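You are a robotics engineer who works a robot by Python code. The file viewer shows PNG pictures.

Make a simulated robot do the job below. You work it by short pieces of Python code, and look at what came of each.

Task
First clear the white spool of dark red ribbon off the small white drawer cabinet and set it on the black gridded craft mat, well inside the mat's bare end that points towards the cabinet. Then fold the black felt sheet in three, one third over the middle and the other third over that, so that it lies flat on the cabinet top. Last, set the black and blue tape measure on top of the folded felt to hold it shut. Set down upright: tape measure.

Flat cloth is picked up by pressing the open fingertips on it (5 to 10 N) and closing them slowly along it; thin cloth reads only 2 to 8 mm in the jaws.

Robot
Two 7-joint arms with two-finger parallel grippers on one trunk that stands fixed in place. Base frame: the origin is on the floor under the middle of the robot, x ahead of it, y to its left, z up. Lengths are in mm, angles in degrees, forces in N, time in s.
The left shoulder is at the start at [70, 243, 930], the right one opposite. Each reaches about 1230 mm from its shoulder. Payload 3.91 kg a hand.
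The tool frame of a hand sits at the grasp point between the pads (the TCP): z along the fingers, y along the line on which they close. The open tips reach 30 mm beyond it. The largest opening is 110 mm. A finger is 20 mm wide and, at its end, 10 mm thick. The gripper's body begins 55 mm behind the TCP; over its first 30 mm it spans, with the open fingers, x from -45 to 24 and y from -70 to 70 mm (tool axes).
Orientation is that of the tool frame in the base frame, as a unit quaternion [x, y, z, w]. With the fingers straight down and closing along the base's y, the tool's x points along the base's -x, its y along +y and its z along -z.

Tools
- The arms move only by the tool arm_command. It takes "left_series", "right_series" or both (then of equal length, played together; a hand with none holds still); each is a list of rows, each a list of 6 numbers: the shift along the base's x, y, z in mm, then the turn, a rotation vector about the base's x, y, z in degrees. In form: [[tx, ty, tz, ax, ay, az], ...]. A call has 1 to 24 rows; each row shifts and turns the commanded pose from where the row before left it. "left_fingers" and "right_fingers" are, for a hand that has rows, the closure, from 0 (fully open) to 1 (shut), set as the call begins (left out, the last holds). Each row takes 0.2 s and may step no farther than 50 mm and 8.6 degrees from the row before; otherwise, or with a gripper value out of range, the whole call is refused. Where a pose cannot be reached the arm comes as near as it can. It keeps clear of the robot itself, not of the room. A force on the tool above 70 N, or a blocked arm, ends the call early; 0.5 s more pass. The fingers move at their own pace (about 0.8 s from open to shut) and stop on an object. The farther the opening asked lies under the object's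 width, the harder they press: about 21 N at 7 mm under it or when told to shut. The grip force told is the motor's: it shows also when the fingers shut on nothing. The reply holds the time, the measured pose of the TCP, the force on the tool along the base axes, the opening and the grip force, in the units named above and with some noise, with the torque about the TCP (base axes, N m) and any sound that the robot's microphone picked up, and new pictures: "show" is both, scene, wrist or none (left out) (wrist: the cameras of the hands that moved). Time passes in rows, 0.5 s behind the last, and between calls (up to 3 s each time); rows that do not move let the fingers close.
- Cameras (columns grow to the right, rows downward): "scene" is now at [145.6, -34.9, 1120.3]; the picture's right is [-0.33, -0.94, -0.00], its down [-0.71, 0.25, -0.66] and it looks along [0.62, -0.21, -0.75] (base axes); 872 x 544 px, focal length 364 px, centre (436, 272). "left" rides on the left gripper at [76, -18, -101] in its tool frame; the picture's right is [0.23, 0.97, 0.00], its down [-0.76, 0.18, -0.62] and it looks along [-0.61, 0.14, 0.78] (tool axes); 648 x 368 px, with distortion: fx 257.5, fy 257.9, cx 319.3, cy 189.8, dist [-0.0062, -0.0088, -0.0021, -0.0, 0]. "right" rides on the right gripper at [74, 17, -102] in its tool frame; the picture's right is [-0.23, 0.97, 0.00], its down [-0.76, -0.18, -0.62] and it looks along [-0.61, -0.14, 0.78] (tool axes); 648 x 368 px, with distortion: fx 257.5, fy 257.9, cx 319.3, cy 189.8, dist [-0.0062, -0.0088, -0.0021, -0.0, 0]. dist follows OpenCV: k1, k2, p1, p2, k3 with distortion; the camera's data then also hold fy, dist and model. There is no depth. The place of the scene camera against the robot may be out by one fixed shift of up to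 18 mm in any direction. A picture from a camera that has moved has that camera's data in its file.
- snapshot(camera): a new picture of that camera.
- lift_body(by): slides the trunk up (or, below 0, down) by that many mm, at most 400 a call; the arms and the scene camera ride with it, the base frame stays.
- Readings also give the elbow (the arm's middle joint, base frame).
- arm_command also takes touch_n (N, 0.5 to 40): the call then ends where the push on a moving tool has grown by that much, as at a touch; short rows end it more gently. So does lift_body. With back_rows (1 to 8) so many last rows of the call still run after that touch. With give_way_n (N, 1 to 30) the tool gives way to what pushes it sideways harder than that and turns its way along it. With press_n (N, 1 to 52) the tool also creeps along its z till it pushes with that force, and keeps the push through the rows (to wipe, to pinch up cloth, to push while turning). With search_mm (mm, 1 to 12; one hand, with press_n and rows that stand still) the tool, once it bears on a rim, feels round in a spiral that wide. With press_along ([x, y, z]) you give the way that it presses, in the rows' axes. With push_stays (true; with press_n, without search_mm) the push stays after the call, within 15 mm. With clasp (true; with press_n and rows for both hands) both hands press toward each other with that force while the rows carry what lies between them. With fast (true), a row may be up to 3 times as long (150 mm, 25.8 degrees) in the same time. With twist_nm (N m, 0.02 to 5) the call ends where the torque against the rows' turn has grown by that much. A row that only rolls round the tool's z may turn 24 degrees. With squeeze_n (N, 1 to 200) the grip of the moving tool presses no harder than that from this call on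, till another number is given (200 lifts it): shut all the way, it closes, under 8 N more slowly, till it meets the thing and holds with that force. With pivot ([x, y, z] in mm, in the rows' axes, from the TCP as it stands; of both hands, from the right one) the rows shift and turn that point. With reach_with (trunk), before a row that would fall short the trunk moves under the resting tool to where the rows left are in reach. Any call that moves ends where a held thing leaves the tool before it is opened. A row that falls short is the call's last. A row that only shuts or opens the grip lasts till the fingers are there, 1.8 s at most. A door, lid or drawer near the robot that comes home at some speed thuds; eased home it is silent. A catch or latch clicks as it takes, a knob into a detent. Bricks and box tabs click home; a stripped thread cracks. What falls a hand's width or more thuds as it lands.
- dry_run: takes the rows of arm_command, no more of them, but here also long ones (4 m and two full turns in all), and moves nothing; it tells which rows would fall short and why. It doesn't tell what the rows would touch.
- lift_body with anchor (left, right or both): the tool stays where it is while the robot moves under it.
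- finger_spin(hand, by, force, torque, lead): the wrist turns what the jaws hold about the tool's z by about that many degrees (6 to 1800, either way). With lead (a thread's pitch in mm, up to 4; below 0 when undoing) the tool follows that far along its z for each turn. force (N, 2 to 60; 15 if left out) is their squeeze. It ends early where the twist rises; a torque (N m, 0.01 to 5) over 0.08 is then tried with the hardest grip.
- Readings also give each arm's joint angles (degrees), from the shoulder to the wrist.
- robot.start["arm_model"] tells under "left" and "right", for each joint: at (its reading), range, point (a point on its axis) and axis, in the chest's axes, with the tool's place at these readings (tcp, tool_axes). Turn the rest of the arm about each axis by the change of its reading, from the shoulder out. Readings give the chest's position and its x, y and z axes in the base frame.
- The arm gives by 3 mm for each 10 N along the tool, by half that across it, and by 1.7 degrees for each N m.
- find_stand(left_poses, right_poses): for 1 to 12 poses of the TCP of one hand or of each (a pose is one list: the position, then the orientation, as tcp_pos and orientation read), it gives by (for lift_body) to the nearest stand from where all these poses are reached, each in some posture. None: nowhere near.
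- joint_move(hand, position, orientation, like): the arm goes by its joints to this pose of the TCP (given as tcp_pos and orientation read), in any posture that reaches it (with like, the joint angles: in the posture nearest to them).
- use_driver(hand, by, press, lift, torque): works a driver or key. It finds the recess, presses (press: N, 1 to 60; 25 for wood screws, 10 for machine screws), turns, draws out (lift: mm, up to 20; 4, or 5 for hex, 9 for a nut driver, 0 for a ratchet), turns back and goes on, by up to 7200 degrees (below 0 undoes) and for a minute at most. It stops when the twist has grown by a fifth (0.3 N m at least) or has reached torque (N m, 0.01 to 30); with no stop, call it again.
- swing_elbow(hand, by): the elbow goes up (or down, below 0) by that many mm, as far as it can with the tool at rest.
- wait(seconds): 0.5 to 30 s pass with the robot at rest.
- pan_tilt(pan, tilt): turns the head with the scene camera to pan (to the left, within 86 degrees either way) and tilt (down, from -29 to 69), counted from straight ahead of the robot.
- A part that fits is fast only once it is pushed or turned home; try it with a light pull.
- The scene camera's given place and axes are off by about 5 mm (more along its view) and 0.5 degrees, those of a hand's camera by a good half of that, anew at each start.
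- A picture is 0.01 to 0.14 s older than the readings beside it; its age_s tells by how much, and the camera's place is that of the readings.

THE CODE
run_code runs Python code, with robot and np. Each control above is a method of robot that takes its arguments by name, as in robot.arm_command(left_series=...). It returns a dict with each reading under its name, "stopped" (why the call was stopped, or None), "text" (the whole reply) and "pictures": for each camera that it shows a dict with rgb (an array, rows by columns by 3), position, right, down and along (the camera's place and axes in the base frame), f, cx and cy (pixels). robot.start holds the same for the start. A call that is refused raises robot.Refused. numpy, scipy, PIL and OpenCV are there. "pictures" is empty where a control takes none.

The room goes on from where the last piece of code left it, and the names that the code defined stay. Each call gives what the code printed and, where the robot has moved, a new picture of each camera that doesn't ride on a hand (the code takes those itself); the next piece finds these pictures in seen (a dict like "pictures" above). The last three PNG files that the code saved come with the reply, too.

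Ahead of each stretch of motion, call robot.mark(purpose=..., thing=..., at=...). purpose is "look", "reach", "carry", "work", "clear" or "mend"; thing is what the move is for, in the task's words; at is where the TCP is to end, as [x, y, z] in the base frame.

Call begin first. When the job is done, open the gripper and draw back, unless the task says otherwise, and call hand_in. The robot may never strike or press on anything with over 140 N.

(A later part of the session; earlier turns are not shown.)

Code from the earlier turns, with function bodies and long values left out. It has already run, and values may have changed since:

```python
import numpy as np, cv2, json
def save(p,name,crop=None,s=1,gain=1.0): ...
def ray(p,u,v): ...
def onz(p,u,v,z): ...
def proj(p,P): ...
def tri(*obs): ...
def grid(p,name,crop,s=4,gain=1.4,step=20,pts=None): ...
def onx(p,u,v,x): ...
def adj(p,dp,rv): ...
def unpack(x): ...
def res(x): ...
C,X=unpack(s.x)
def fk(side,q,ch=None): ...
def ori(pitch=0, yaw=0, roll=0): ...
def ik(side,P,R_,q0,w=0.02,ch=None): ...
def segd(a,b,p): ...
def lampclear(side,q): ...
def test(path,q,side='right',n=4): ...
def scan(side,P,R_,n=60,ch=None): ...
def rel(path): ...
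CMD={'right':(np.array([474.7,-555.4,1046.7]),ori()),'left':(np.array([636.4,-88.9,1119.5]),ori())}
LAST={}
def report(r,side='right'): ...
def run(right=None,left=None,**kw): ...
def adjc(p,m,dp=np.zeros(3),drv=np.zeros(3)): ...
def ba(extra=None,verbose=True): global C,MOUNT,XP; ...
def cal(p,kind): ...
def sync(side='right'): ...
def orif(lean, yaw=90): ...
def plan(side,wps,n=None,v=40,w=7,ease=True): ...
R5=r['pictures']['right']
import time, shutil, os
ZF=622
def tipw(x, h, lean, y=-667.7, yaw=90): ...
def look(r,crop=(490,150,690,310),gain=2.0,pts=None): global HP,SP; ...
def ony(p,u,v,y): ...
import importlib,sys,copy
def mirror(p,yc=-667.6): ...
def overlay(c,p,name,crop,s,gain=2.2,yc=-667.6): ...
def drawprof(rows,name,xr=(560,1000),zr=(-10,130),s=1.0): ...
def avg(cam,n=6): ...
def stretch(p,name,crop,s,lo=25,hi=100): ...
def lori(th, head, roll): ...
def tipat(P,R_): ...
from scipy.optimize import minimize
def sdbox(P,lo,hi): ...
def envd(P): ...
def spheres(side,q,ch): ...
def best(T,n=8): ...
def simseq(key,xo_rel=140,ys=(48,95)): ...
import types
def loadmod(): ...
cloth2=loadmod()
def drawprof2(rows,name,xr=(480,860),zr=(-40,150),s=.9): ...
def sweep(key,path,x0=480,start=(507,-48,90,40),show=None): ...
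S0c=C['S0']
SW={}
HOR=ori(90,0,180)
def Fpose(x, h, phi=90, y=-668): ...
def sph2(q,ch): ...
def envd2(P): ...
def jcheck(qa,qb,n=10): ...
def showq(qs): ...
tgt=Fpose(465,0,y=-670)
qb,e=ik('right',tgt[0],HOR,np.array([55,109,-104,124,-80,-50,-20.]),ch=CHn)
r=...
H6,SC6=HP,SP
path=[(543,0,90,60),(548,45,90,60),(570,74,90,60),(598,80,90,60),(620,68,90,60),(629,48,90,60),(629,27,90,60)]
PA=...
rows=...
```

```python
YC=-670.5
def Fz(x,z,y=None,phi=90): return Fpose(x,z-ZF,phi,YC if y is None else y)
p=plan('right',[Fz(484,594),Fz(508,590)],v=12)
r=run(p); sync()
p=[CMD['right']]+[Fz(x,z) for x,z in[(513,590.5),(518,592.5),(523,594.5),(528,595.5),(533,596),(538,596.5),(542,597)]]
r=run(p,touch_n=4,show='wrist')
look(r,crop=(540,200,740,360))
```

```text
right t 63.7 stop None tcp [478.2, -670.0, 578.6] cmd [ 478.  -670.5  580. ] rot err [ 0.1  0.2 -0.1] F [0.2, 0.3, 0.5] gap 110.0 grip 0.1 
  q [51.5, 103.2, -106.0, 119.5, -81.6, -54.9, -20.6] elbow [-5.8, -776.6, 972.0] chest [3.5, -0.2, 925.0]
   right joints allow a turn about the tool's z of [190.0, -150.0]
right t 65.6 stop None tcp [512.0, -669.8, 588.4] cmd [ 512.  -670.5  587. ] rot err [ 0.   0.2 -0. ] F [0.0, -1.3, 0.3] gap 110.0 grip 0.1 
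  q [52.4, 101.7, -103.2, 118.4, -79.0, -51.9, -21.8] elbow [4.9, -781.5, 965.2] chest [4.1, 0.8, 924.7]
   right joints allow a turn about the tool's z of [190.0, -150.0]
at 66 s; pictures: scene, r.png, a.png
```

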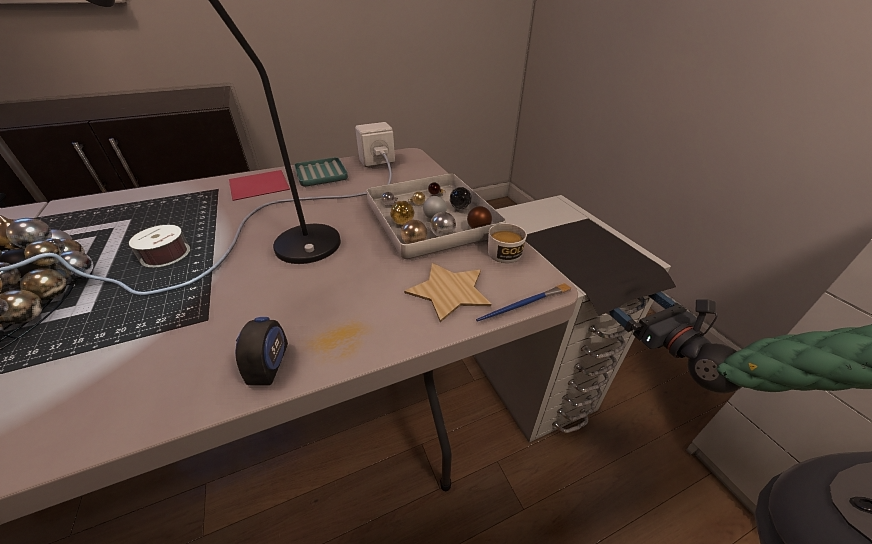

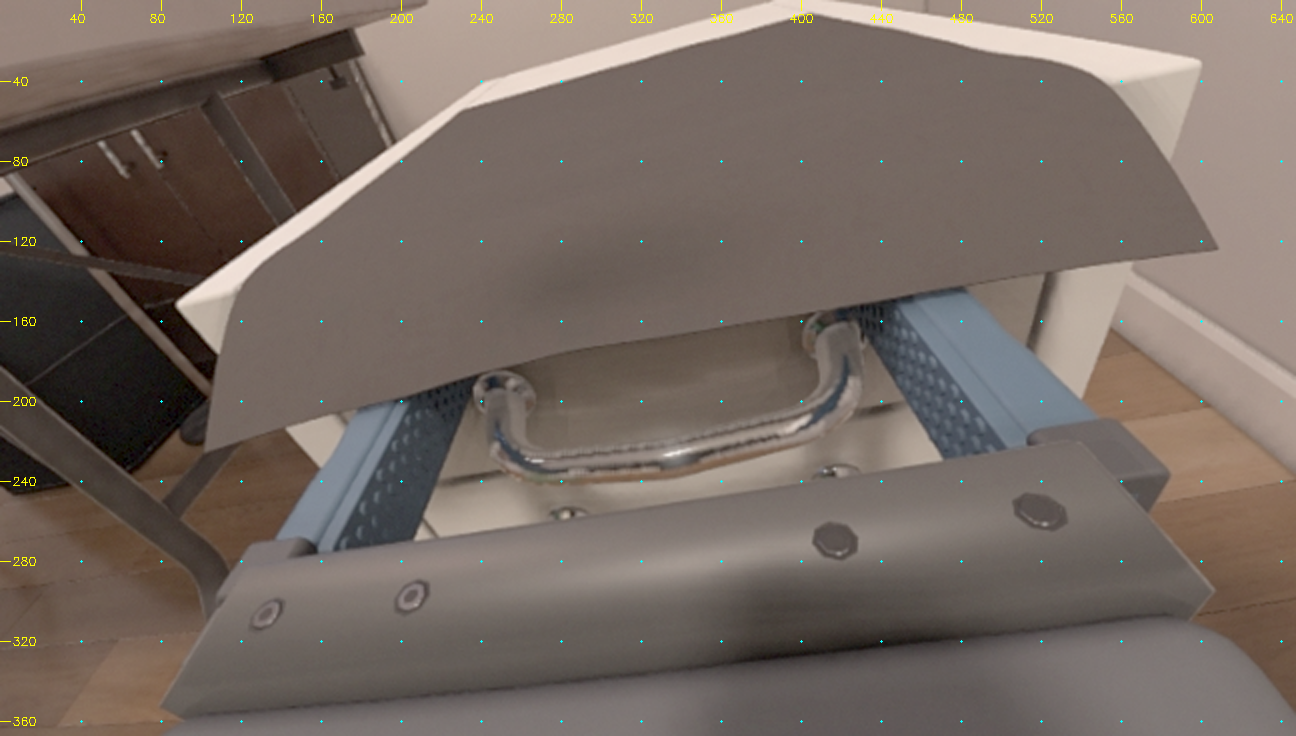

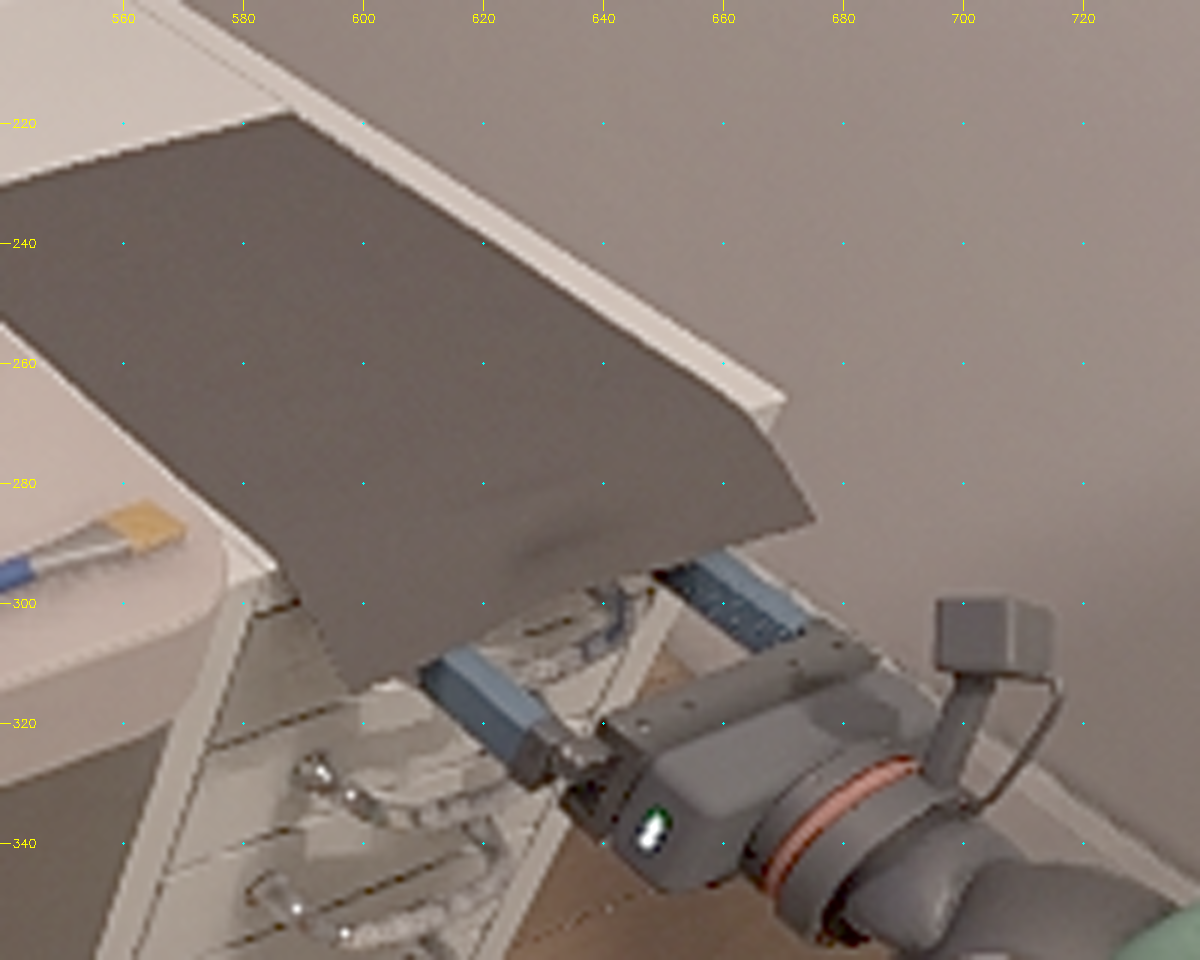

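```python
sync(); ZM=619.5
robot.mark(purpose='work',thing='black felt sheet',at=Fz(628,ZM+27)[0].round().tolist())
p=plan('right',[Fz(x,ZM+h) for x,h in[(542,0),(547,45),(566,85),(592,105),(617,99),(630,76),(629,58)]],v=15)
print(len(p)-1)
r=run(p,show='wrist')
look(r,crop=(520,180,720,340))
H7,SC7=HP,SP
```

```text
17
right t 69.8 stop None tcp [598.8, -670.3, 665.7] cmd [ 599.  -670.5  667.5] rot err [ 0.  -0.   0.2] F [0.2, -0.1, -0.5] gap 110.0 grip 0.1 
  q [54.0, 101.0, -90.9, 118.0, -68.9, -40.2, -27.0] elbow [16.4, -781.0, 963.3] chest [3.8, -1.2, 920.5]
   right joints allow a turn about the tool's z of [200.0, -140.0]
at 70 s; pictures: scene, r.png, a.png
```

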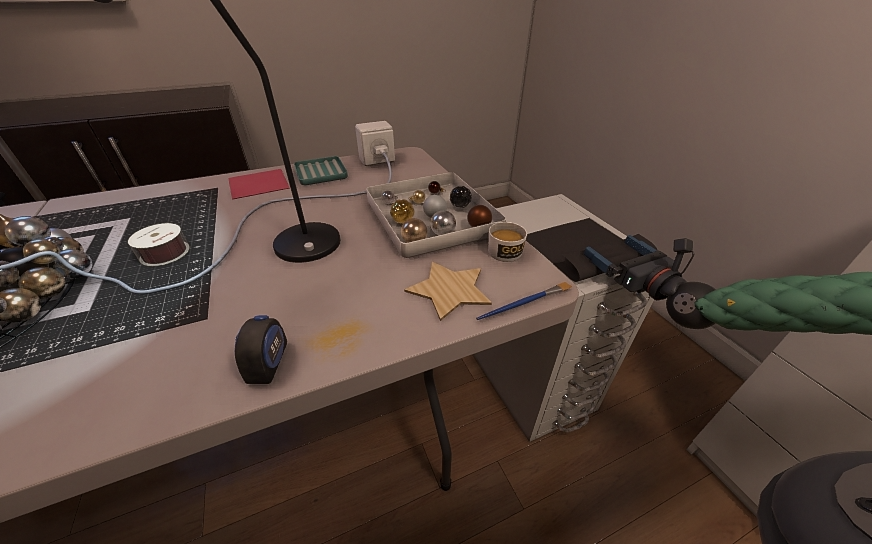

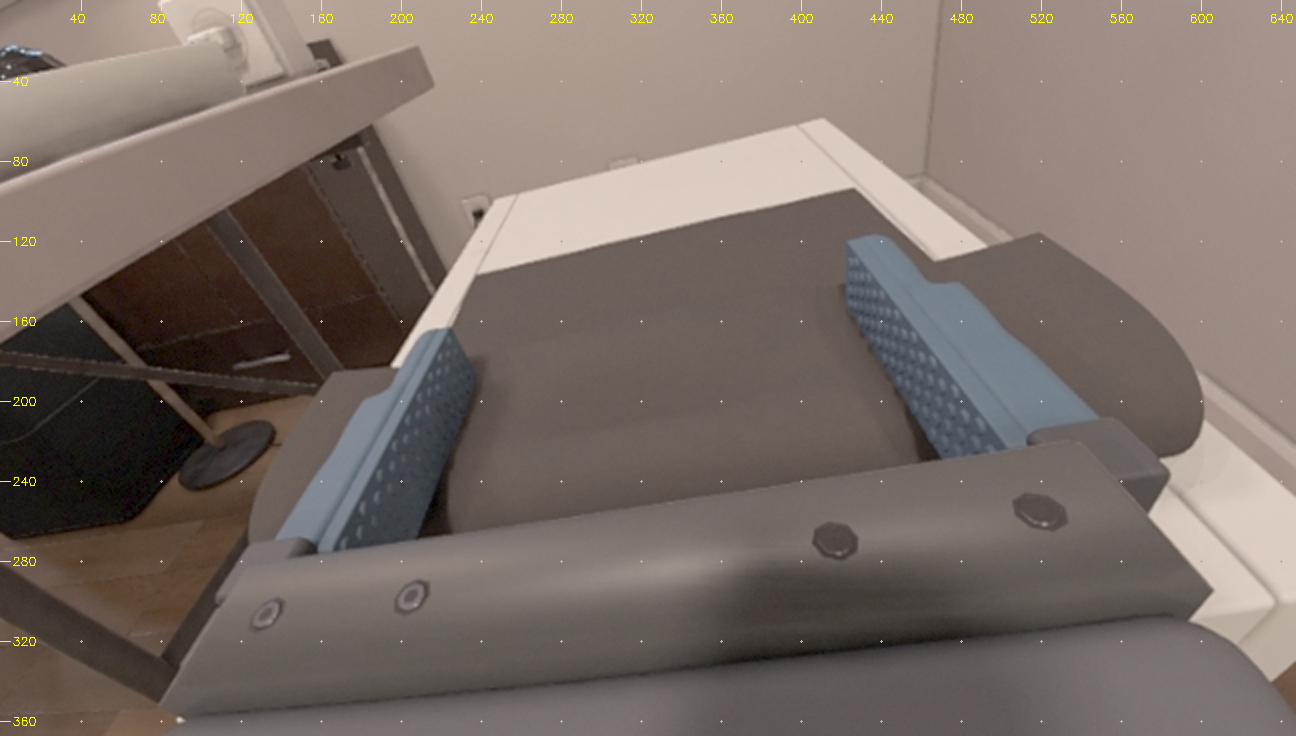

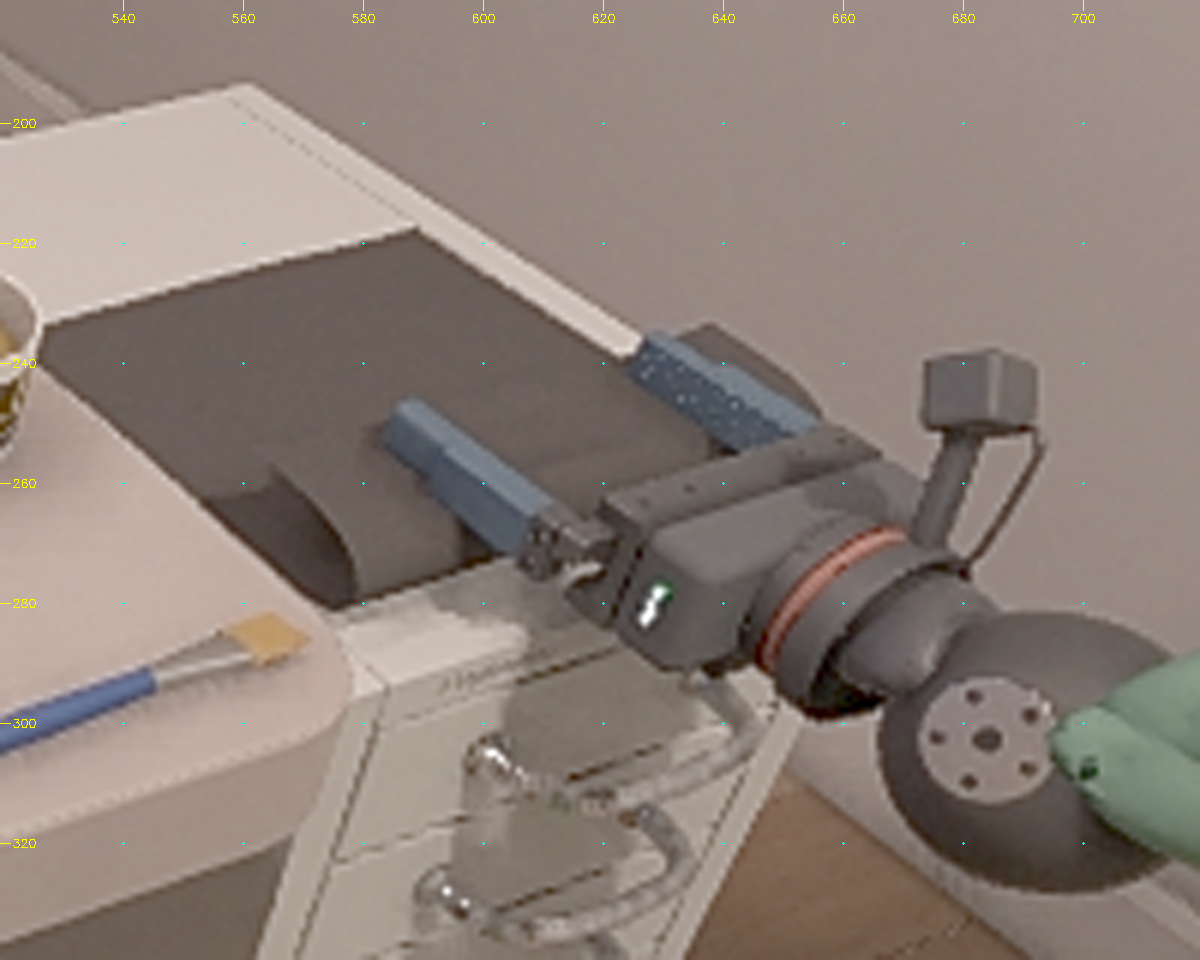

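```python
cl_,cr_=tri((H7,164,184.5),(SC7,565,257)),tri((H7,519,115.7),(SC7,638,233.3)); print(cl_,cr_)
print('far',onz(H7,237.5,137,ZM).round(1),onz(H7,426,93.5,ZM).round(1),onz(SC7,589,217.3,ZM).round(1),tri((H7,426,93.5),(SC7,589,217.3)))
side=[ony(SC7,u,v,-556).round(1).tolist() for u,v in[(565,257),(570,262),(575,268),(578,274),(578.5,278.5),(575,281),(570,278)]]; print(side)
side=[ony(H7,u,v,-787).round(1).tolist() for u,v in[(519,115.7),(550,136),(580,160),(596,182),(601,202),(597,220),(586,228)]]; print(side)
```

```text
(array([ 638.5, -561.2,  659. ]), [2.1, 2.1]) (array([ 649.8, -795.1,  653. ]), [1.0, 1.0])
far [ 791.8 -556.8  619.5] [ 794.7 -785.8  619.5] [ 802.6 -790.   619.5] (array([ 801.6, -788.6,  618.4]), [1.8, 1.8])
[[632.8, -556.0, 661.6], [615.5, -556.0, 659.8], [597.9, -556.0, 655.8], [585.7, -556.0, 648.3], [580.9, -556.0, 639.5], [587.7, -556.0, 627.4], [602.9, -556.0, 624.3]]
[[638.5, -787.0, 658.6], [613.2, -787.0, 658.8], [593.4, -787.0, 657.3], [582.7, -787.0, 653.2], [577.0, -787.0, 647.1], [574.7, -787.0, 638.7], [577.0, -787.0, 631.3]]
at 70 s; pictures: none, as the robot has not moved
```

```python
exe=[(542,-10),(542,0),(547,45),(566,85),(592,105),(617,99),(630,76),(629,56)]
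FIT={};t0=time.time()
for mu,muf in[(.3,.8),(.3,.5),(.45,.8),(.45,.5),(.45,.3),(.6,.6)]:
    c=cloth2.Cloth2(Lg=45,kd=3e3,ks=1e5,mu=mu,ky=.11,muf=muf,x0=503.5); c.free(40); c.setg(542,-30,90,60)
    for x,h in exe: c.moveg(x,h,90,60,steps=18)
    c.moveg(629,56,90,60,steps=15); FIT[mu,muf]=c; g=c.g()
    print(mu,muf,'edge',g[0,[0,12]].round().tolist(),'far',g[-1,0,0].round(),'loop',g[:,12,0].min().round(),round(time.time()-t0))
```

```text
0.3 0.8 edge [[616.0, -0.0, 41.0], [617.0, 114.0, 44.0]] far 793.0 loop 566.0 7
0.3 0.5 edge [[502.0, -0.0, -19.0], [502.0, 115.0, -19.0]] far 798.0 loop 502.0 14
0.45 0.8 edge [[504.0, -0.0, -19.0], [504.0, 115.0, -19.0]] far 800.0 loop 504.0 22
0.45 0.5 edge [[505.0, -0.0, -19.0], [505.0, 115.0, -19.0]] far 801.0 loop 505.0 28
0.45 0.3 edge [[507.0, -0.0, -19.0], [507.0, 115.0, -19.0]] far 804.0 loop 507.0 33
0.6 0.6 edge [[506.0, -0.0, -19.0], [506.0, 115.0, -19.0]] far 803.0 loop 506.0 40
at 70 s; pictures: none, as the robot has not moved
```

```python
for mu,muf in[(.3,.9),(.35,1.0),(.45,1.0),(.6,1.0),(.45,1.1)]:
    c=cloth2.Cloth2(Lg=45,kd=3e3,ks=1e5,mu=mu,ky=.11,muf=muf,x0=503.5); c.free(40); c.setg(542,-30,90,60)
    for x,h in exe: c.moveg(x,h,90,60,steps=18)
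    c.moveg(629,56,90,60,steps=15); FIT[mu,muf]=c; g=c.g()
    print(mu,muf,'edge',g[0,[0,12]].round().tolist(),'far',g[-1,0,0].round(),'loop',g[:,12,0].min().round(),round(time.time()-t0))
```

```text
0.3 0.9 edge [[631.0, -0.0, 39.0], [631.0, 114.0, 42.0]] far 793.0 loop 573.0 58
0.35 1.0 edge [[667.0, -0.0, 29.0], [667.0, 115.0, 31.0]] far 793.0 loop 591.0 65
0.45 1.0 edge [[667.0, -0.0, 30.0], [667.0, 115.0, 33.0]] far 795.0 loop 592.0 71
0.6 1.0 edge [[668.0, -0.0, 34.0], [668.0, 115.0, 37.0]] far 802.0 loop 595.0 76
0.45 1.1 edge [[688.0, -0.0, 17.0], [688.0, 115.0, 18.0]] far 795.0 loop 603.0 81
at 70 s; pictures: none, as the robot has not moved
```

```python
src=open('cloth2.py').read().replace("(F+R@[10,0,115],R,np.array([15,18,30.]))","(F+R@[-40,0,112],R,np.array([15,18,27.]))"); open('cloth2.py','w').write(src); cloth2=loadmod()
def LC(x,h,phi): return (x+20*np.cos(np.radians(phi)),h+20*np.sin(np.radians(phi)),phi)
ST={}
for Lg,mu,muf in[(45,.4,.94),(50,.4,.94),(41,.3,.94)]:
    c=cloth2.Cloth2(Lg=Lg,kd=3e3,ks=1e5,mu=mu,ky=.11,muf=muf,x0=503.5); c.free(40); c.setg(542,-30,90,60)
    for x,h in exe: c.moveg(x,h,90,60,steps=18)
    c.moveg(629,56,90,60,steps=15); ST[Lg]=c; g=c.g(); print(Lg,'edge',g[0,0].round(),'far',g[-1,0,0].round(),'loop',g[:,12,0].min().round())
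rows=[]
for Lg in ST:
    c=copy.deepcopy(ST[Lg]); row=[]
    for w in[(650,32,75),(690,20,50),(730,12,38),(775,10,35),(775,55,35),(725,55,35),(722,14,35),(670,20,50),(632,24,80),(628,7,90)]:
        c.moveg(*LC(*w),60,steps=16,hold=20 if w[1]==55 else 0); g=c.g(); row.append((f'{Lg} {w} e{g[0,6,0]:.0f} f{g[-1,6,0]:.0f}',g.copy(),list(c.boxes)))
    rows+=[[row[i] for i in(1,3,4,5)],row[6:]]
drawprof2(rows,'p.png',xr=(500,860),zr=(-10,130),s=1)
```

```text
45 edge [654.  -0.  34.] far 794.0 loop 585.0
50 edge [690.  -0.  32.] far 795.0 loop 603.0
41 edge [651.  -0.  31.] far 792.0 loop 582.0
at 70 s; pictures: p.png
```

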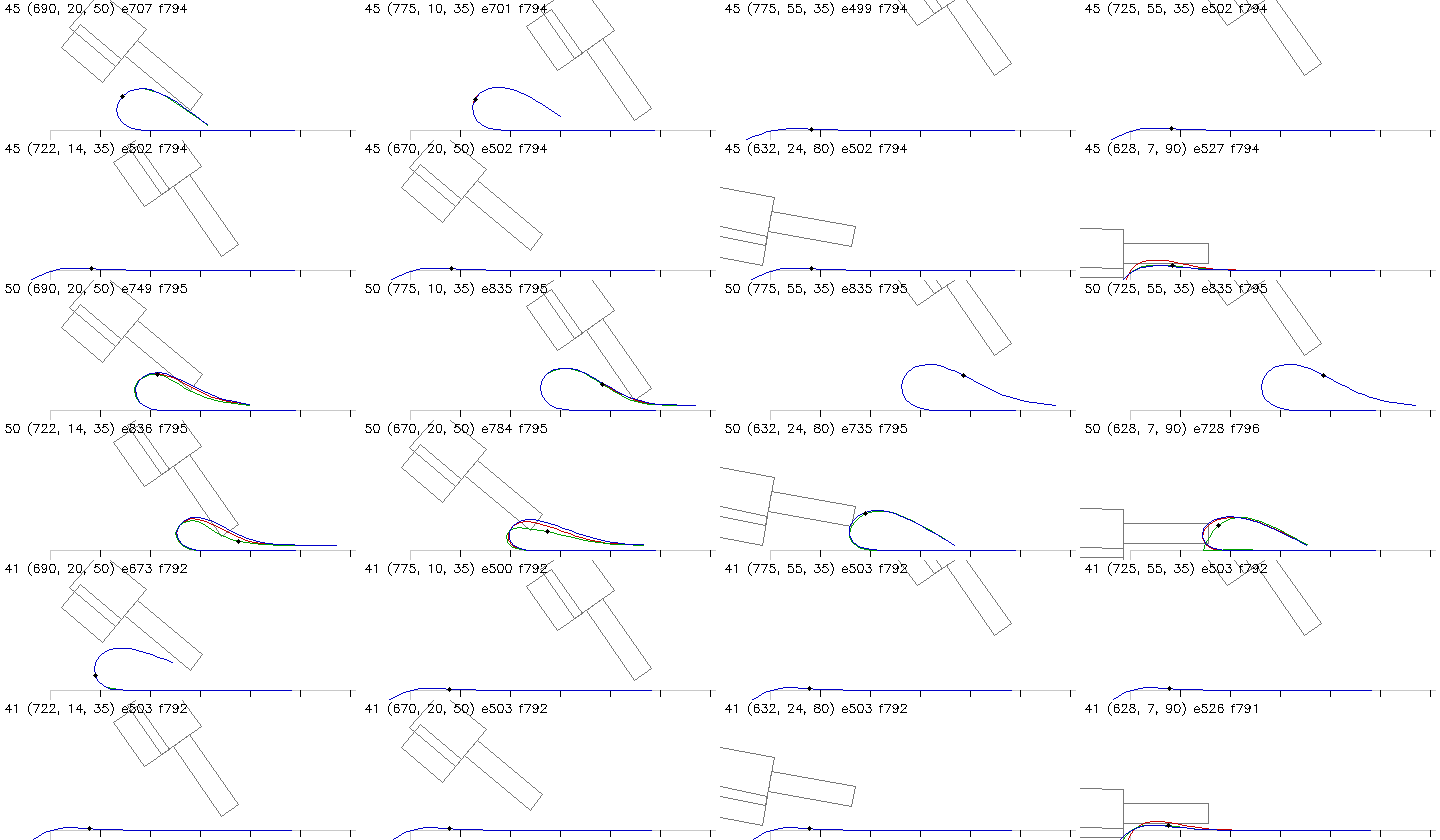

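```python
def mk(Lg,mu,muf,exe_=exe,x0=503.5,ky=.11):
    c=cloth2.Cloth2(Lg=Lg,kd=3e3,ks=1e5,mu=mu,ky=ky,muf=muf,x0=x0); c.free(40); c.setg(542,-30,90,60)
    for x,h in exe_: c.moveg(x,h,90,60,steps=18)
    c.moveg(x,h,90,60,steps=10); return c
ST={(45,.4):mk(45,.4,.925),(41,.3):ST[41],(50,.5):mk(50,.5,.80)}
for k,c in ST.items(): g=c.g(); print(k,'edge',g[0,0].round(),'far',g[-1,0,0].round(),'loop',g[:,12,0].min().round())
def lowdamp(c,d):
    import functools
    c.step=functools.partial(cloth2.Cloth2.step,c,damp=d)
rows=[]
for k in ST:
    c=copy.deepcopy(ST[k]); row=[]
    def snap(w): g=c.g(); row.append((f'{k} {w} e{g[0,6,0]:.0f} f{g[-1,6,0]:.0f}',g.copy(),list(c.boxes)))
    for w in[(632,24,78),(645,13,66),(665,10,58),(692,9,55)]: c.moveg(*LC(*w),60,steps=16); snap(w)
    c.moveg(*LC(*w),60,steps=25); lowdamp(c,2.)
    for w in[(682,38,63),(648,48,71.5),(628,38,80),(628,24,88)]: c.moveg(*LC(*w),60,steps=10); snap(w)
    rows+=[row[:4],row[4:]]
drawprof2(rows,'p.png',xr=(500,860),zr=(-10,130),s=1)
```

```text
(45, 0.4) edge [681.  -0.  20.] far 794.0 loop 599.0
(41, 0.3) edge [651.  -0.  31.] far 792.0 loop 582.0
(50, 0.5) edge [653.  -0.  39.] far 802.0 loop 588.0
at 70 s; pictures: p.png
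```

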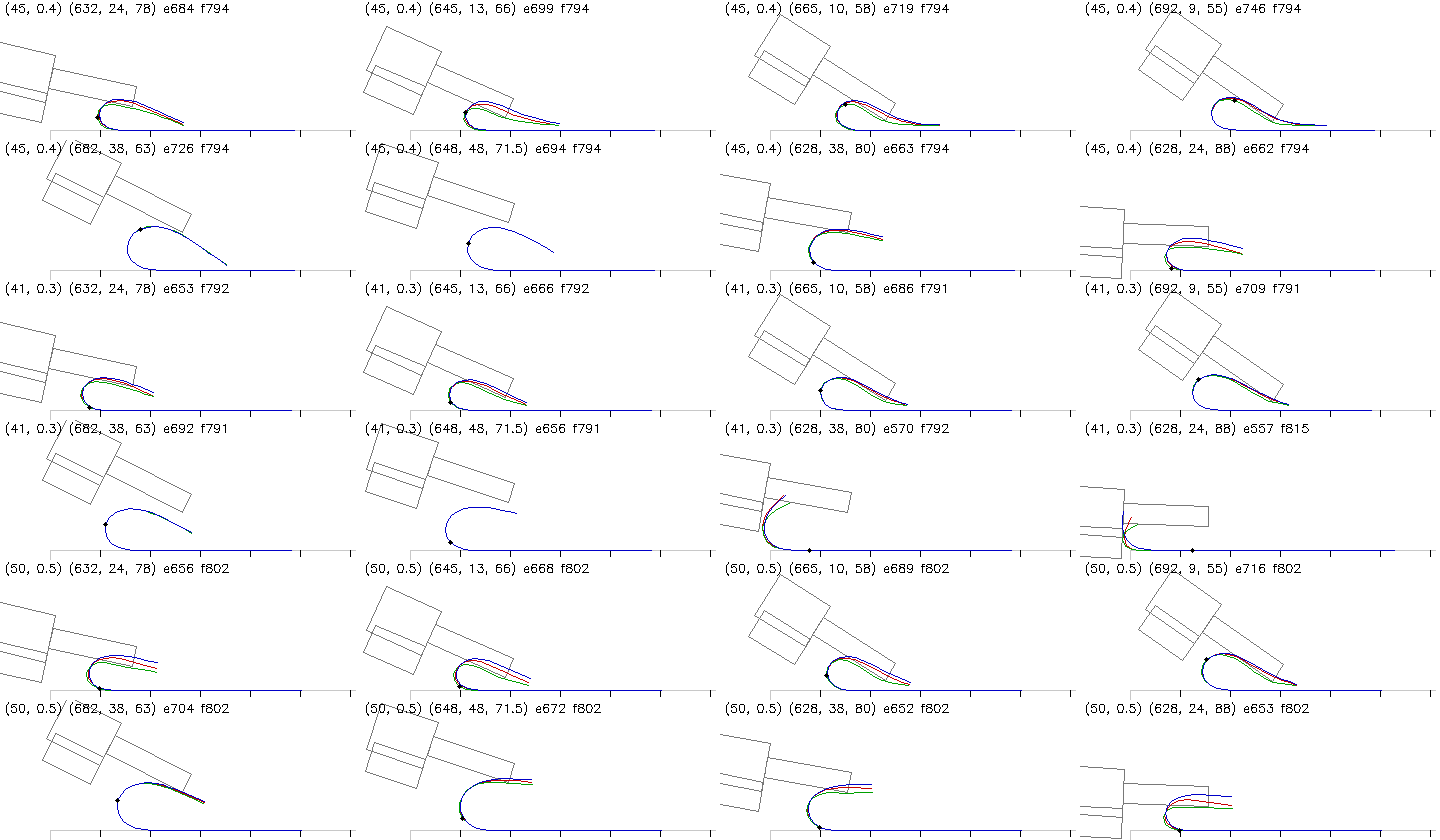

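```python
def rod(sc,Lg=45,N=60,L=300.,wfun=None):
    ds=L/N; B=Lg**3; w=np.ones(N+1)*ds; w[[0,-1]]*=.5; s_=np.arange(N+1)*ds
    if wfun is not None: w=w*wfun(s_)
    ic=int(round(sc/ds))
    # th[i]: direction of segment from node i+1 to node i, measured from -x toward +z; far end (node N) fixed at x=L
    def pos(th):
        x=L-np.r_[np.cumsum(np.cos(th)[::-1])[::-1],0]*ds; z=np.r_[np.cumsum(np.sin(th)[::-1])[::-1],0]*ds; return x,z
    def solve(X,Z,th0):
        def f(th):
            x,z=pos(th); d=np.diff(th); pen=np.minimum(z,0)
            E=.5*B/ds*d@d+w@z+.5*200*pen@pen+.5*300*((x[ic]-X)**2+(z[ic]-Z)**2)
            gx=np.zeros(N+1); gz=w+200*pen; gx[ic]+=300*(x[ic]-X); gz=gz.copy(); gz[ic]+=300*(z[ic]-Z)
            g=np.cumsum(gx)[:-1]*ds*np.sin(th)+np.cumsum(gz)[:-1]*ds*np.cos(th); g[1:]+=B/ds*d; g[:-1]-=B/ds*d
            return E/1e3,g/1e3
        s=minimize(f,th0,jac=True,method='BFGS',options=dict(gtol=1e-4,maxiter=600)); th=s.x; x,z=pos(th)
        H,V=-300*(x[ic]-X),-300*(z[ic]-Z); a=(th[ic-1]+th[ic])/2
        Nn=H*np.sin(a)+V*np.cos(a); T=-H*np.cos(a)+V*np.sin(a)
        return th,np.degrees(a),T/max(Nn,1e-6),H/(w.sum()-V),H,V
    return solve,N
def fmap(sc,hs,xs,**k):
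    solve,N=rod(sc,**k); print('contact s',sc,' cells: angle / finger mu / base mu'); print('   h '+''.join(f'{x:^17d}' for x in xs))
    for h in hs:
        th=np.where(np.arange(N)<28,np.arcsin(min(.95,h/100))*np.ones(N),0.); out=''
        for x in xs:
            th,a,mf,mc,H,V=solve(x,h,th); out+=f'{a:5.0f}{np.clip(mf,-9,9):6.2f}{np.clip(mc,-9,9):6.2f}'
        print(f'{h:4d} '+out)
t0=time.time()
fmap(40,[100,90,80,70,60,50,40],[50,60,70,80,90,100,110,120])
fmap(60,[75,65,55,45,35],[90,100,110,120,130,140]); print(time.time()-t0)
```

```text
contact s 40  cells: angle / finger mu / base mu
   h        50               60               70               80               90               100              110              120       
 100    21  9.00  2.87   28  5.66  6.42   40  3.77 -3.88   52  3.33 -0.78   65  3.55 -0.21   77  4.56 -0.01   89  7.57  0.08  100  9.00  0.12
  90    20  9.00  3.58   31  4.31 -9.00   44  3.14 -1.28   58  2.88 -0.28   72  3.23 -0.01   86  4.41  0.09   99  8.26  0.14  110  9.00  0.15
  80    20  7.52  5.81   34  3.46 -3.29   49  2.51 -0.45   66  2.34 -0.01   82  2.64  0.11   97  3.56  0.16  110  6.23  0.17  121  9.00  0.17
  70    22  5.16  9.00   38  2.59 -1.03   57  1.79 -0.05   76  1.57  0.14   93  1.63  0.19  109  1.99  0.19  122  2.84  0.18  133  5.56  0.16
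  60    23  3.89 -5.85   44  1.65 -0.23   67  0.90  0.17   88  0.64  0.23  107  0.61  0.22  122  0.72  0.20  135  0.94  0.17  146  1.40  0.15
  50    26  2.54 -1.41   53  0.55  0.17   80  0.04  0.30  103 -0.03  0.28  122  0.03  0.23  137  0.14  0.18  150  0.27  0.14  160  0.43  0.11
  40    32  0.99 -0.14   67 -0.40  0.41   96 -0.42  0.38  120 -0.29  0.28  139 -0.14  0.20  154 -0.02  0.13  166  0.09  0.09  176  0.19  0.06
contact s 60  cells: angle / finger mu / base mu
   h        90               100              110              120              130              140       
  75    40  0.87 -0.03   62  1.01  0.19   86  2.29  0.18  107  9.00  0.15  124  9.00  0.13  137  9.00  0.12
  65    51  0.52  0.24   79  0.96  0.25  103  2.90  0.19  122  9.00  0.15  137  9.00  0.12  149  9.00  0.11
  55    68  0.21  0.35   97  0.69  0.26  120  1.53  0.19  138  3.87  0.14  151  9.00  0.11  162  9.00  0.09
  45    87 -0.11  0.38  116  0.10  0.25  137  0.22  0.17  154  0.34  0.11  166  0.51  0.07  176  0.88  0.05
  35   -44 -9.00  0.68  -50 -9.00  0.62  -54 -9.00  0.57  -57 -9.00  0.54  -60 -9.00  0.51  -62 -9.00  0.49
2.5688908100128174
at 70 s; pictures: none, as the robot has not moved
```

```python
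sync()
robot.mark(purpose='mend',thing='black felt sheet',at=Fz(480,598)[0].round().tolist())
p=plan('right',[Fz(x,ZM+h) for x,h in[(618,92),(575,112),(515,90),(480,30),(480,-21)]],v=26)
print(len(p)-1)
r=run(p,show='wrist')
look(r,crop=(540,200,740,360))
H8,SC8=HP,SP
```

```text
13
right t 72.8 stop None tcp [452.8, -670.2, 590.2] cmd [ 450.  -670.5  588.5] rot err [ 0.1  0.2 -0.1] F [-0.9, -0.6, -0.1] gap 110.0 grip 0.1 
  q [49.0, 105.4, -105.6, 121.1, -83.2, -56.6, -19.5] elbow [-18.8, -772.6, 994.7] chest [3.8, -0.0, 930.0]
   right joints allow a turn about the tool's z of [190.0, -150.0]
at 73 s; pictures: scene, r.png, a.png
```

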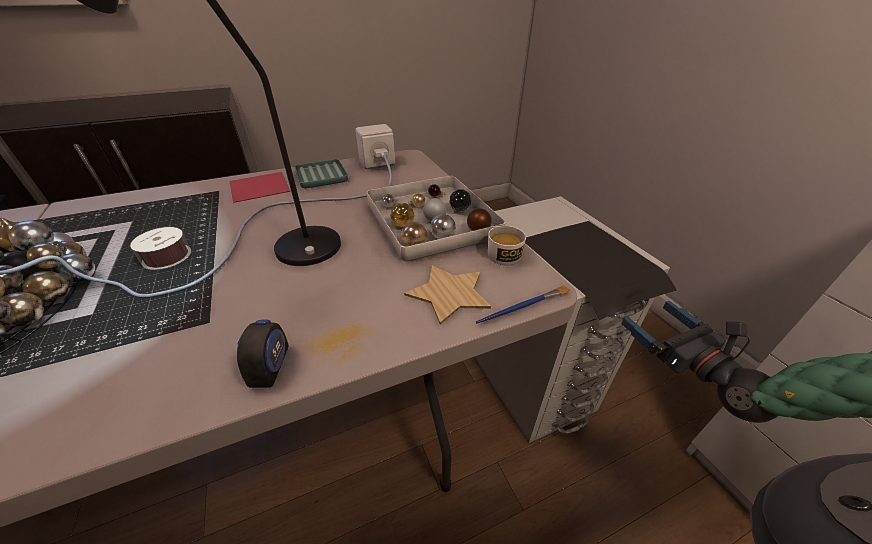

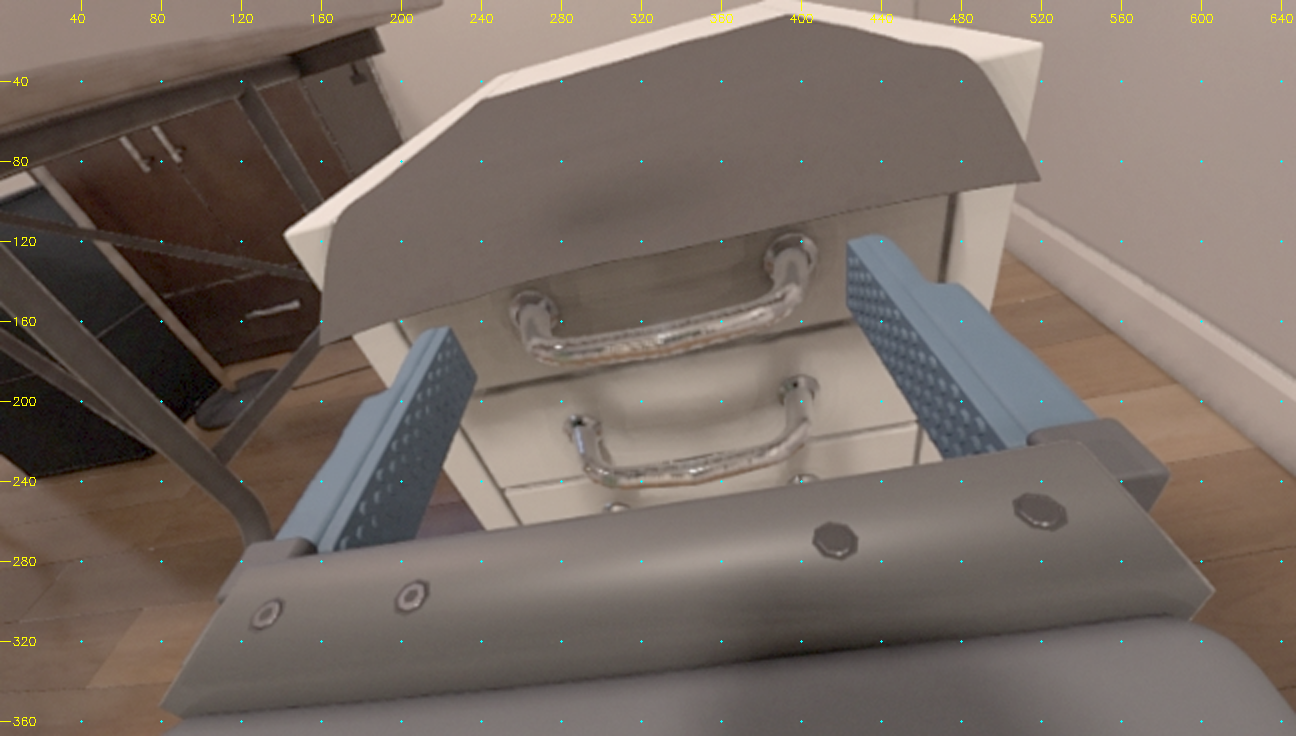

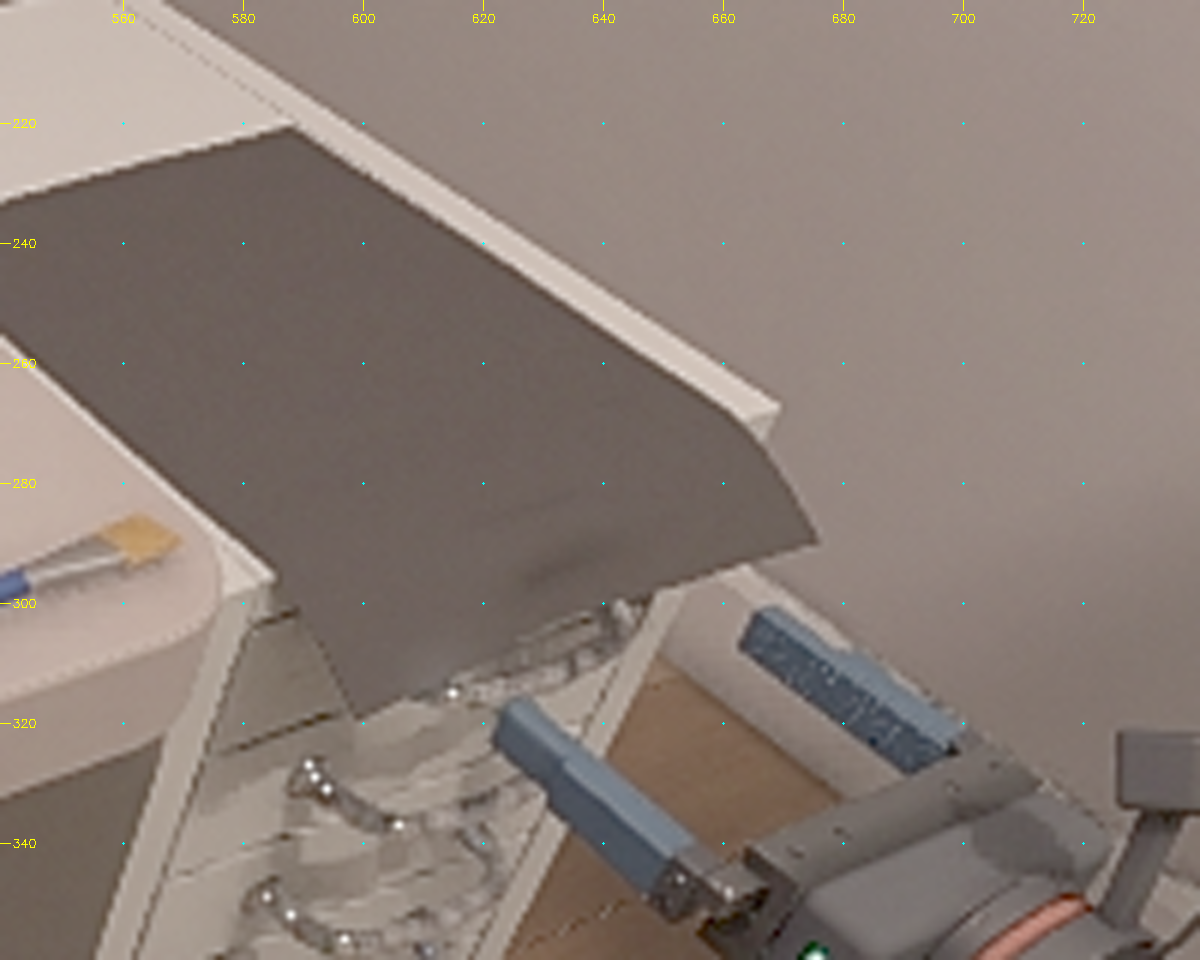

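```python
print('felt FL',tri((H8,159,172),(SC8,599,319.5)),'FR',tri((H8,519.7,89.5),(SC8,676,290)))
print('far',onz(SC8,589,220.2,ZM).round(1),onz(SC6,588,218,ZM).round(1),'cab',onz(SC8,669.5,267,617).round(1),onz(SC6,670.5,265.7,617).round(1))
print('edge at x=506',[onx(H8,u,v,506).round(1) for u,v in[(220,153),(330,126),(430,104)]])
open('rod2.py','w').write('''
import numpy as np
from scipy.linalg import solve
class Rod:
    def __init__(s,Lg=45,mu=.4,muf=1.,muc=.6,ky=.11,x0=500,N=100,L=301.):
        s.N=N; s.ds=L/N; s.B=Lg**3; s.mu,s.muf,s.muc,s.ky=mu,muf,muc,ky
        s.x=np.c_[x0+np.arange(N+1)*s.ds,np.zeros(N+1)]; s.v=np.zeros_like(s.x); s.w=np.ones(N+1)*s.ds; s.w[[0,-1]]*=.5
        s.a0=np.zeros(N-1); s.box=[]; s.pbox=[]; s.kn=600.; s.ks=2e5; s.th=5.
    def ang(s,x):
        e=np.diff(x,axis=0); return np.arctan2(e[:-1,0]*e[1:,1]-e[:-1,1]*e[1:,0],(e[:-1]*e[1:]).sum(1)),e
    def sdf(s,x,b):
        c,R,h=b; q=(x-c)@R; d=np.abs(q)-h; o=np.maximum(d,0); lo=np.linalg.norm(o,axis=1); m=d.max(1)
        nl=np.where((lo>0)[:,None],o/(lo[:,None]+1e-9),d==m[:,None])*np.sign(q); return lo+np.minimum(m,0)-2.5,nl@R.T
    def contacts(s,x,boxes,marg):
        # list of (nodes, weights, normal, offset, mu, box index): gap = normal.(sum w x) - offset
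        C=[]; n=s.N+1; T=np.linspace(0,s.N,4*s.N+1); i0=np.minimum(T.astype(int),s.N-1); f=T-i0; P=x[i0]*(1-f)[:,None]+x[i0+1]*f[:,None]
        for k,b in enumerate(boxes):
            d,nn=s.sdf(P,b)
            for j in np.where(d<marg)[0]:
                lm=(j==0 or d[j]<=d[j-1]) and (j==len(d)-1 or d[j]<=d[j+1])
                if lm or j%4==0: C.append(((i0[j],i0[j]+1,0),(1-f[j],f[j],0.),nn[j],nn[j]@P[j]-d[j],s.mu if k==0 else s.muf,k))
        e=np.diff(x,axis=0); D=x[:,None]-x[None,:-1]; t=np.clip((D*e).sum(2)/(e*e).sum(1),0,1); V=D-t[:,:,None]*e; dd=np.linalg.norm(V,axis=2)
        dd[np.abs(np.arange(n)[:,None]-np.arange(s.N)[None]-.5)*s.ds<9]=99
        for i in np.where(dd.min(1)<s.th+marg)[0]:
            j=dd[i].argmin(); C.append(((i,j,j+1),(1.,t[i,j]-1,-t[i,j]),V[i,j]/dd[i,j],s.th,s.muc,-1))
        return C
    def step(s,dt=.01,damp=4.):
        n=s.N+1; x0=s.x.copy(); xp=x0+s.v*dt/(1+damp*dt); M=s.w/9810/dt**2; a,_=s.ang(x0); s.a0=np.clip(s.a0,a-s.ky*s.ds,a+s.ky*s.ds)
        cab=(np.array([750,-102.5]),np.eye(2),np.array([200,100.])); boxes=[cab]+s.box; pb=[cab]+(s.pbox or s.box)
        C=s.contacts(x0,pb,2.5); m=len(C); Jn=np.zeros((m,2*n)); Jt=np.zeros((m,2*n)); off=np.zeros(m); mv=np.zeros(m); mu=np.zeros(m)
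        for k,(ids,ws,nn,o,u,bi) in enumerate(C):
            tt=np.array([-nn[1],nn[0]])
            for i,w in zip(ids,ws): Jn[k,2*i:2*i+2]+=w*nn; Jt[k,2*i:2*i+2]+=w*tt
            off[k]=o; mu[k]=u
            if bi>0:
                P=ws[0]*x0[ids[0]]+ws[1]*x0[ids[1]]; d=(P-pb[bi][0])@pb[bi][1]@boxes[bi][1].T+boxes[bi][0]-P; off[k]+=nn@d; mv[k]=tt@d
        x=xp.copy(); Nn=s.kn*np.maximum(off-np.array([0 if c[5]<=0 else 1 for c in C])*(off-np.array([c[3] for c in C]))-Jn@x0.ravel(),0); eps=.004; r=np.arange(s.N); q=np.arange(s.N-1)
        for it in range(12):
            a,e=s.ang(x); l=np.linalg.norm(e,axis=1); t=e/l[:,None]; p=np.c_[-t[:,1],t[:,0]]/l[:,None]
            Js=np.zeros((s.N,n,2)); Js[r,r]=-t; Js[r,r+1]=t; Js=Js.reshape(s.N,-1)
            Jb=np.zeros((s.N-1,n,2)); Jb[q,q]=p[:-1]; Jb[q,q+1]=-p[:-1]-p[1:]; Jb[q,q+2]=p[1:]; Jb=Jb.reshape(s.N-1,-1)
            gap=Jn@x.ravel()-off; act=gap<0; u=Jt@(x-x0).ravel()-mv
            if it>=2: Nn=.5*Nn+.5*s.kn*np.maximum(-gap,0)
            kf=mu*Nn/np.sqrt(u*u+eps*eps)
            g=s.ks*Js.T@(l-s.ds)+s.B/s.ds*Jb.T@(a-s.a0)+(M[:,None]*(x-xp)).ravel()+s.kn*Jn.T@(gap*act)+Jt.T@(kf*u); g[1::2]+=s.w
            H=s.ks*Js.T@Js+s.B/s.ds*Jb.T@Jb+np.diag(np.repeat(M,2))+(Jn.T*(s.kn*act))@Jn+(Jt.T*kf)@Jt
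            d=-solve(H,g,assume_a='pos',check_finite=False).reshape(-1,2); x=x+d*min(1,2/max(np.abs(d).max(),1e-9))
            if it>3 and np.abs(d).max()<5e-4: break
        s.v=(x-x0)/dt; s.x=x; s.pbox=list(s.box)
    def set(s,x,h,phi):
        a=np.radians(phi); R=np.array([[np.cos(a),-np.sin(a)],[np.sin(a),np.cos(a)]]); F=np.array([x,h])
        s.box=[(F+R@[-10,42.5],R,np.array([10,42.5])),(F+R@[-20.5,112],R,np.array([34.5,27.]))]; s.fp=np.array([x,h,phi],float)
    def move(s,*p,steps=30,hold=0):
        p0=s.fp.copy(); p1=np.array(p,float)
        for k in range(steps+hold): s.set(*(p0+(p1-p0)*min(1,(k+1)/steps))); s.step()
''')
rod2=types.ModuleType('r2'); exec(open('rod2.py').read(),rod2.__dict__)
def snapR(c,lab):
    g=np.zeros((c.N+1,1,3)); g[:,0,0]=c.x[:,0]; g[:,0,2]=c.x[:,1]
    bx=[(np.array([b[0][0],0,b[0][1]]),np.array([[b[1][0,0],0,b[1][0,1]],[0,1,0],[b[1][1,0],0,b[1][1,1]]]),np.array([b[2][0],1,b[2][1]])) for b in c.box]
    return (lab,g,bx)
def runR(path,c=None,x0=502.5,**k):
    if c is None:
        c=rod2.Rod(x0=x0,**k)
    for i in range(60): c.step(damp=20)
    c.set(543,-36,90); c.pbox=[]; row=[]; dr=c.x[0].round().tolist()
    for w in path:
        w=tuple(w)+(90,)*(3-len(w)); n=int(max(10,np.hypot(*(np.array(w[:2])-c.fp[:2]))/.75,abs(w[2]-c.fp[2])/.4)); c.move(*w,steps=n); row.append(snapR(c,f'{w}'))
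    c.move(*w,steps=25); return c,row,dr
t0=time.time()
for mu,muf in[(.4,1.),(.4,1.4),(.3,1.2),(.6,1.)]:
    c,row,dr=runR(exe,mu=mu,muf=muf); print(mu,muf,'droop',dr,'edge',c.x[0].round(),'far',c.x[-1,0].round(),'loop',c.x[:,0].min().round(),round(time.time()-t0))
drawprof2([row[:4],row[4:]],'p.png',xr=(430,830),zr=(-40,160))
```

```text
felt FL (array([ 501.4, -559.3,  593. ]), [2.3, 2.3]) FR (array([ 507.1, -792.3,  591.9]), [0.9, 0.9])
far [ 799.8 -790.9  619.5] [ 804.9 -790.1  619.5] cab [ 556.3 -817.4  617. ] [ 555.3 -816.9  617. ]
edge at x=506 [array([ 506. , -603. ,  592.6]), array([ 506. , -679.3,  594.6]), array([ 506. , -740.2,  594.7])]
0.4 1.0 droop [504.0, -13.0] edge [553.   7.] far 800.0 loop 535.0 8
0.4 1.4 droop [504.0, -13.0] edge [631.  32.] far 797.0 loop 572.0 15
0.3 1.2 droop [504.0, -13.0] edge [546.  21.] far 843.0 loop 546.0 23
0.6 1.0 droop [504.0, -13.0] edge [549.   4.] far 801.0 loop 533.0 30
at 73 s; pictures: p.png
```

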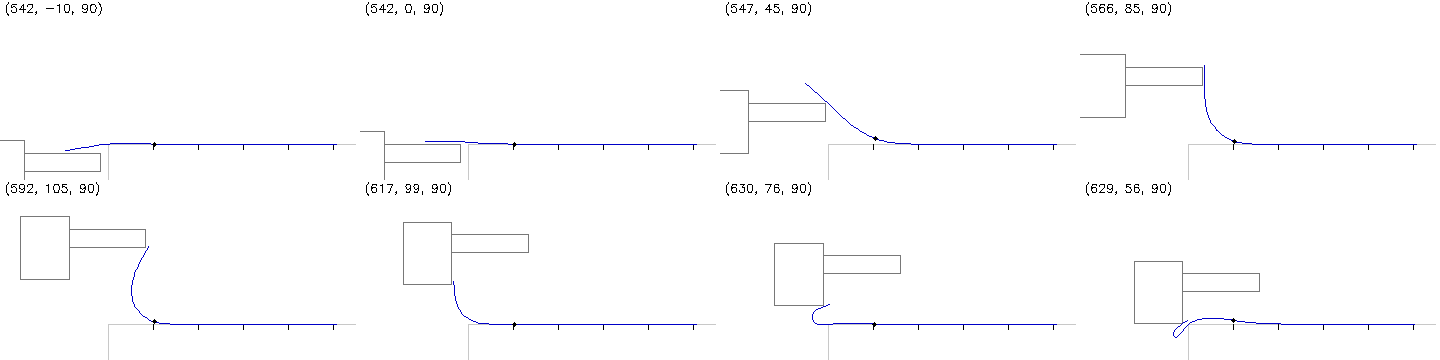

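```python
t0=time.time()
for Lg,mu,muf in[(38,.4,1.5),(38,.4,2.),(41,.4,1.5),(41,.6,1.6)]:
    c,row,dr=runR(exe,Lg=Lg,mu=mu,muf=muf); print(Lg,mu,muf,'droop',dr,'edge',c.x[0].round(),'far',c.x[-1,0].round(),'loop',c.x[:,0].min().round(),round(time.time()-t0))
low=[(543,0,90),(546,22,90),(553,39,84),(564,51,75),(578,58,66),(594,61,62),(610,60,66),(623,54,78),(628,46,88),(628,27.5,90)]
lev=[(543,0),(546,22),(553,39),(564,52),(578,61),(594,66),(612,64),(625,55),(628,44),(628,27.5)]
rows=[]
for nm,pa in(('tilt',low),('level',lev)):
    for Lg,mu,muf in[(40,.4,1.5),(44,.27,1.3)]:
        c,row,dr=runR(pa,x0=497.5,Lg=Lg,mu=mu,muf=muf); i=c.x[:,0].argmin(); print(nm,Lg,mu,muf,'edge',c.x[0].round(),'far',c.x[-1,0].round(),'crease',c.x[i,0].round(),'s',round(i*c.ds),round(time.time()-t0)); rows.append([row[i] for i in(4,5,7,9)])
drawprof2(rows,'p.png',xr=(430,830),zr=(-40,140))
```

```text
38 0.4 1.5 droop [507.0, -19.0] edge [504. -33.] far 794.0 loop 504.0 8
38 0.4 2.0 droop [507.0, -19.0] edge [551.   7.] far 788.0 loop 531.0 15
41 0.4 1.5 droop [506.0, -16.0] edge [551.   7.] far 793.0 loop 531.0 22
41 0.6 1.6 droop [506.0, -16.0] edge [501. -26.] far 795.0 loop 501.0 29
tilt 40 0.4 1.5 edge [695.   5.] far 798.0 crease 597.0 s 99 34
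tilt 44 0.27 1.3 edge [701.   5.] far 799.0 crease 600.0 s 102 40
level 40 0.4 1.5 edge [698.   5.] far 798.0 crease 599.0 s 99 45
level 44 0.27 1.3 edge [584.  39.] far 878.0 crease 584.0 s 0 51
at 73 s; pictures: p.png
```

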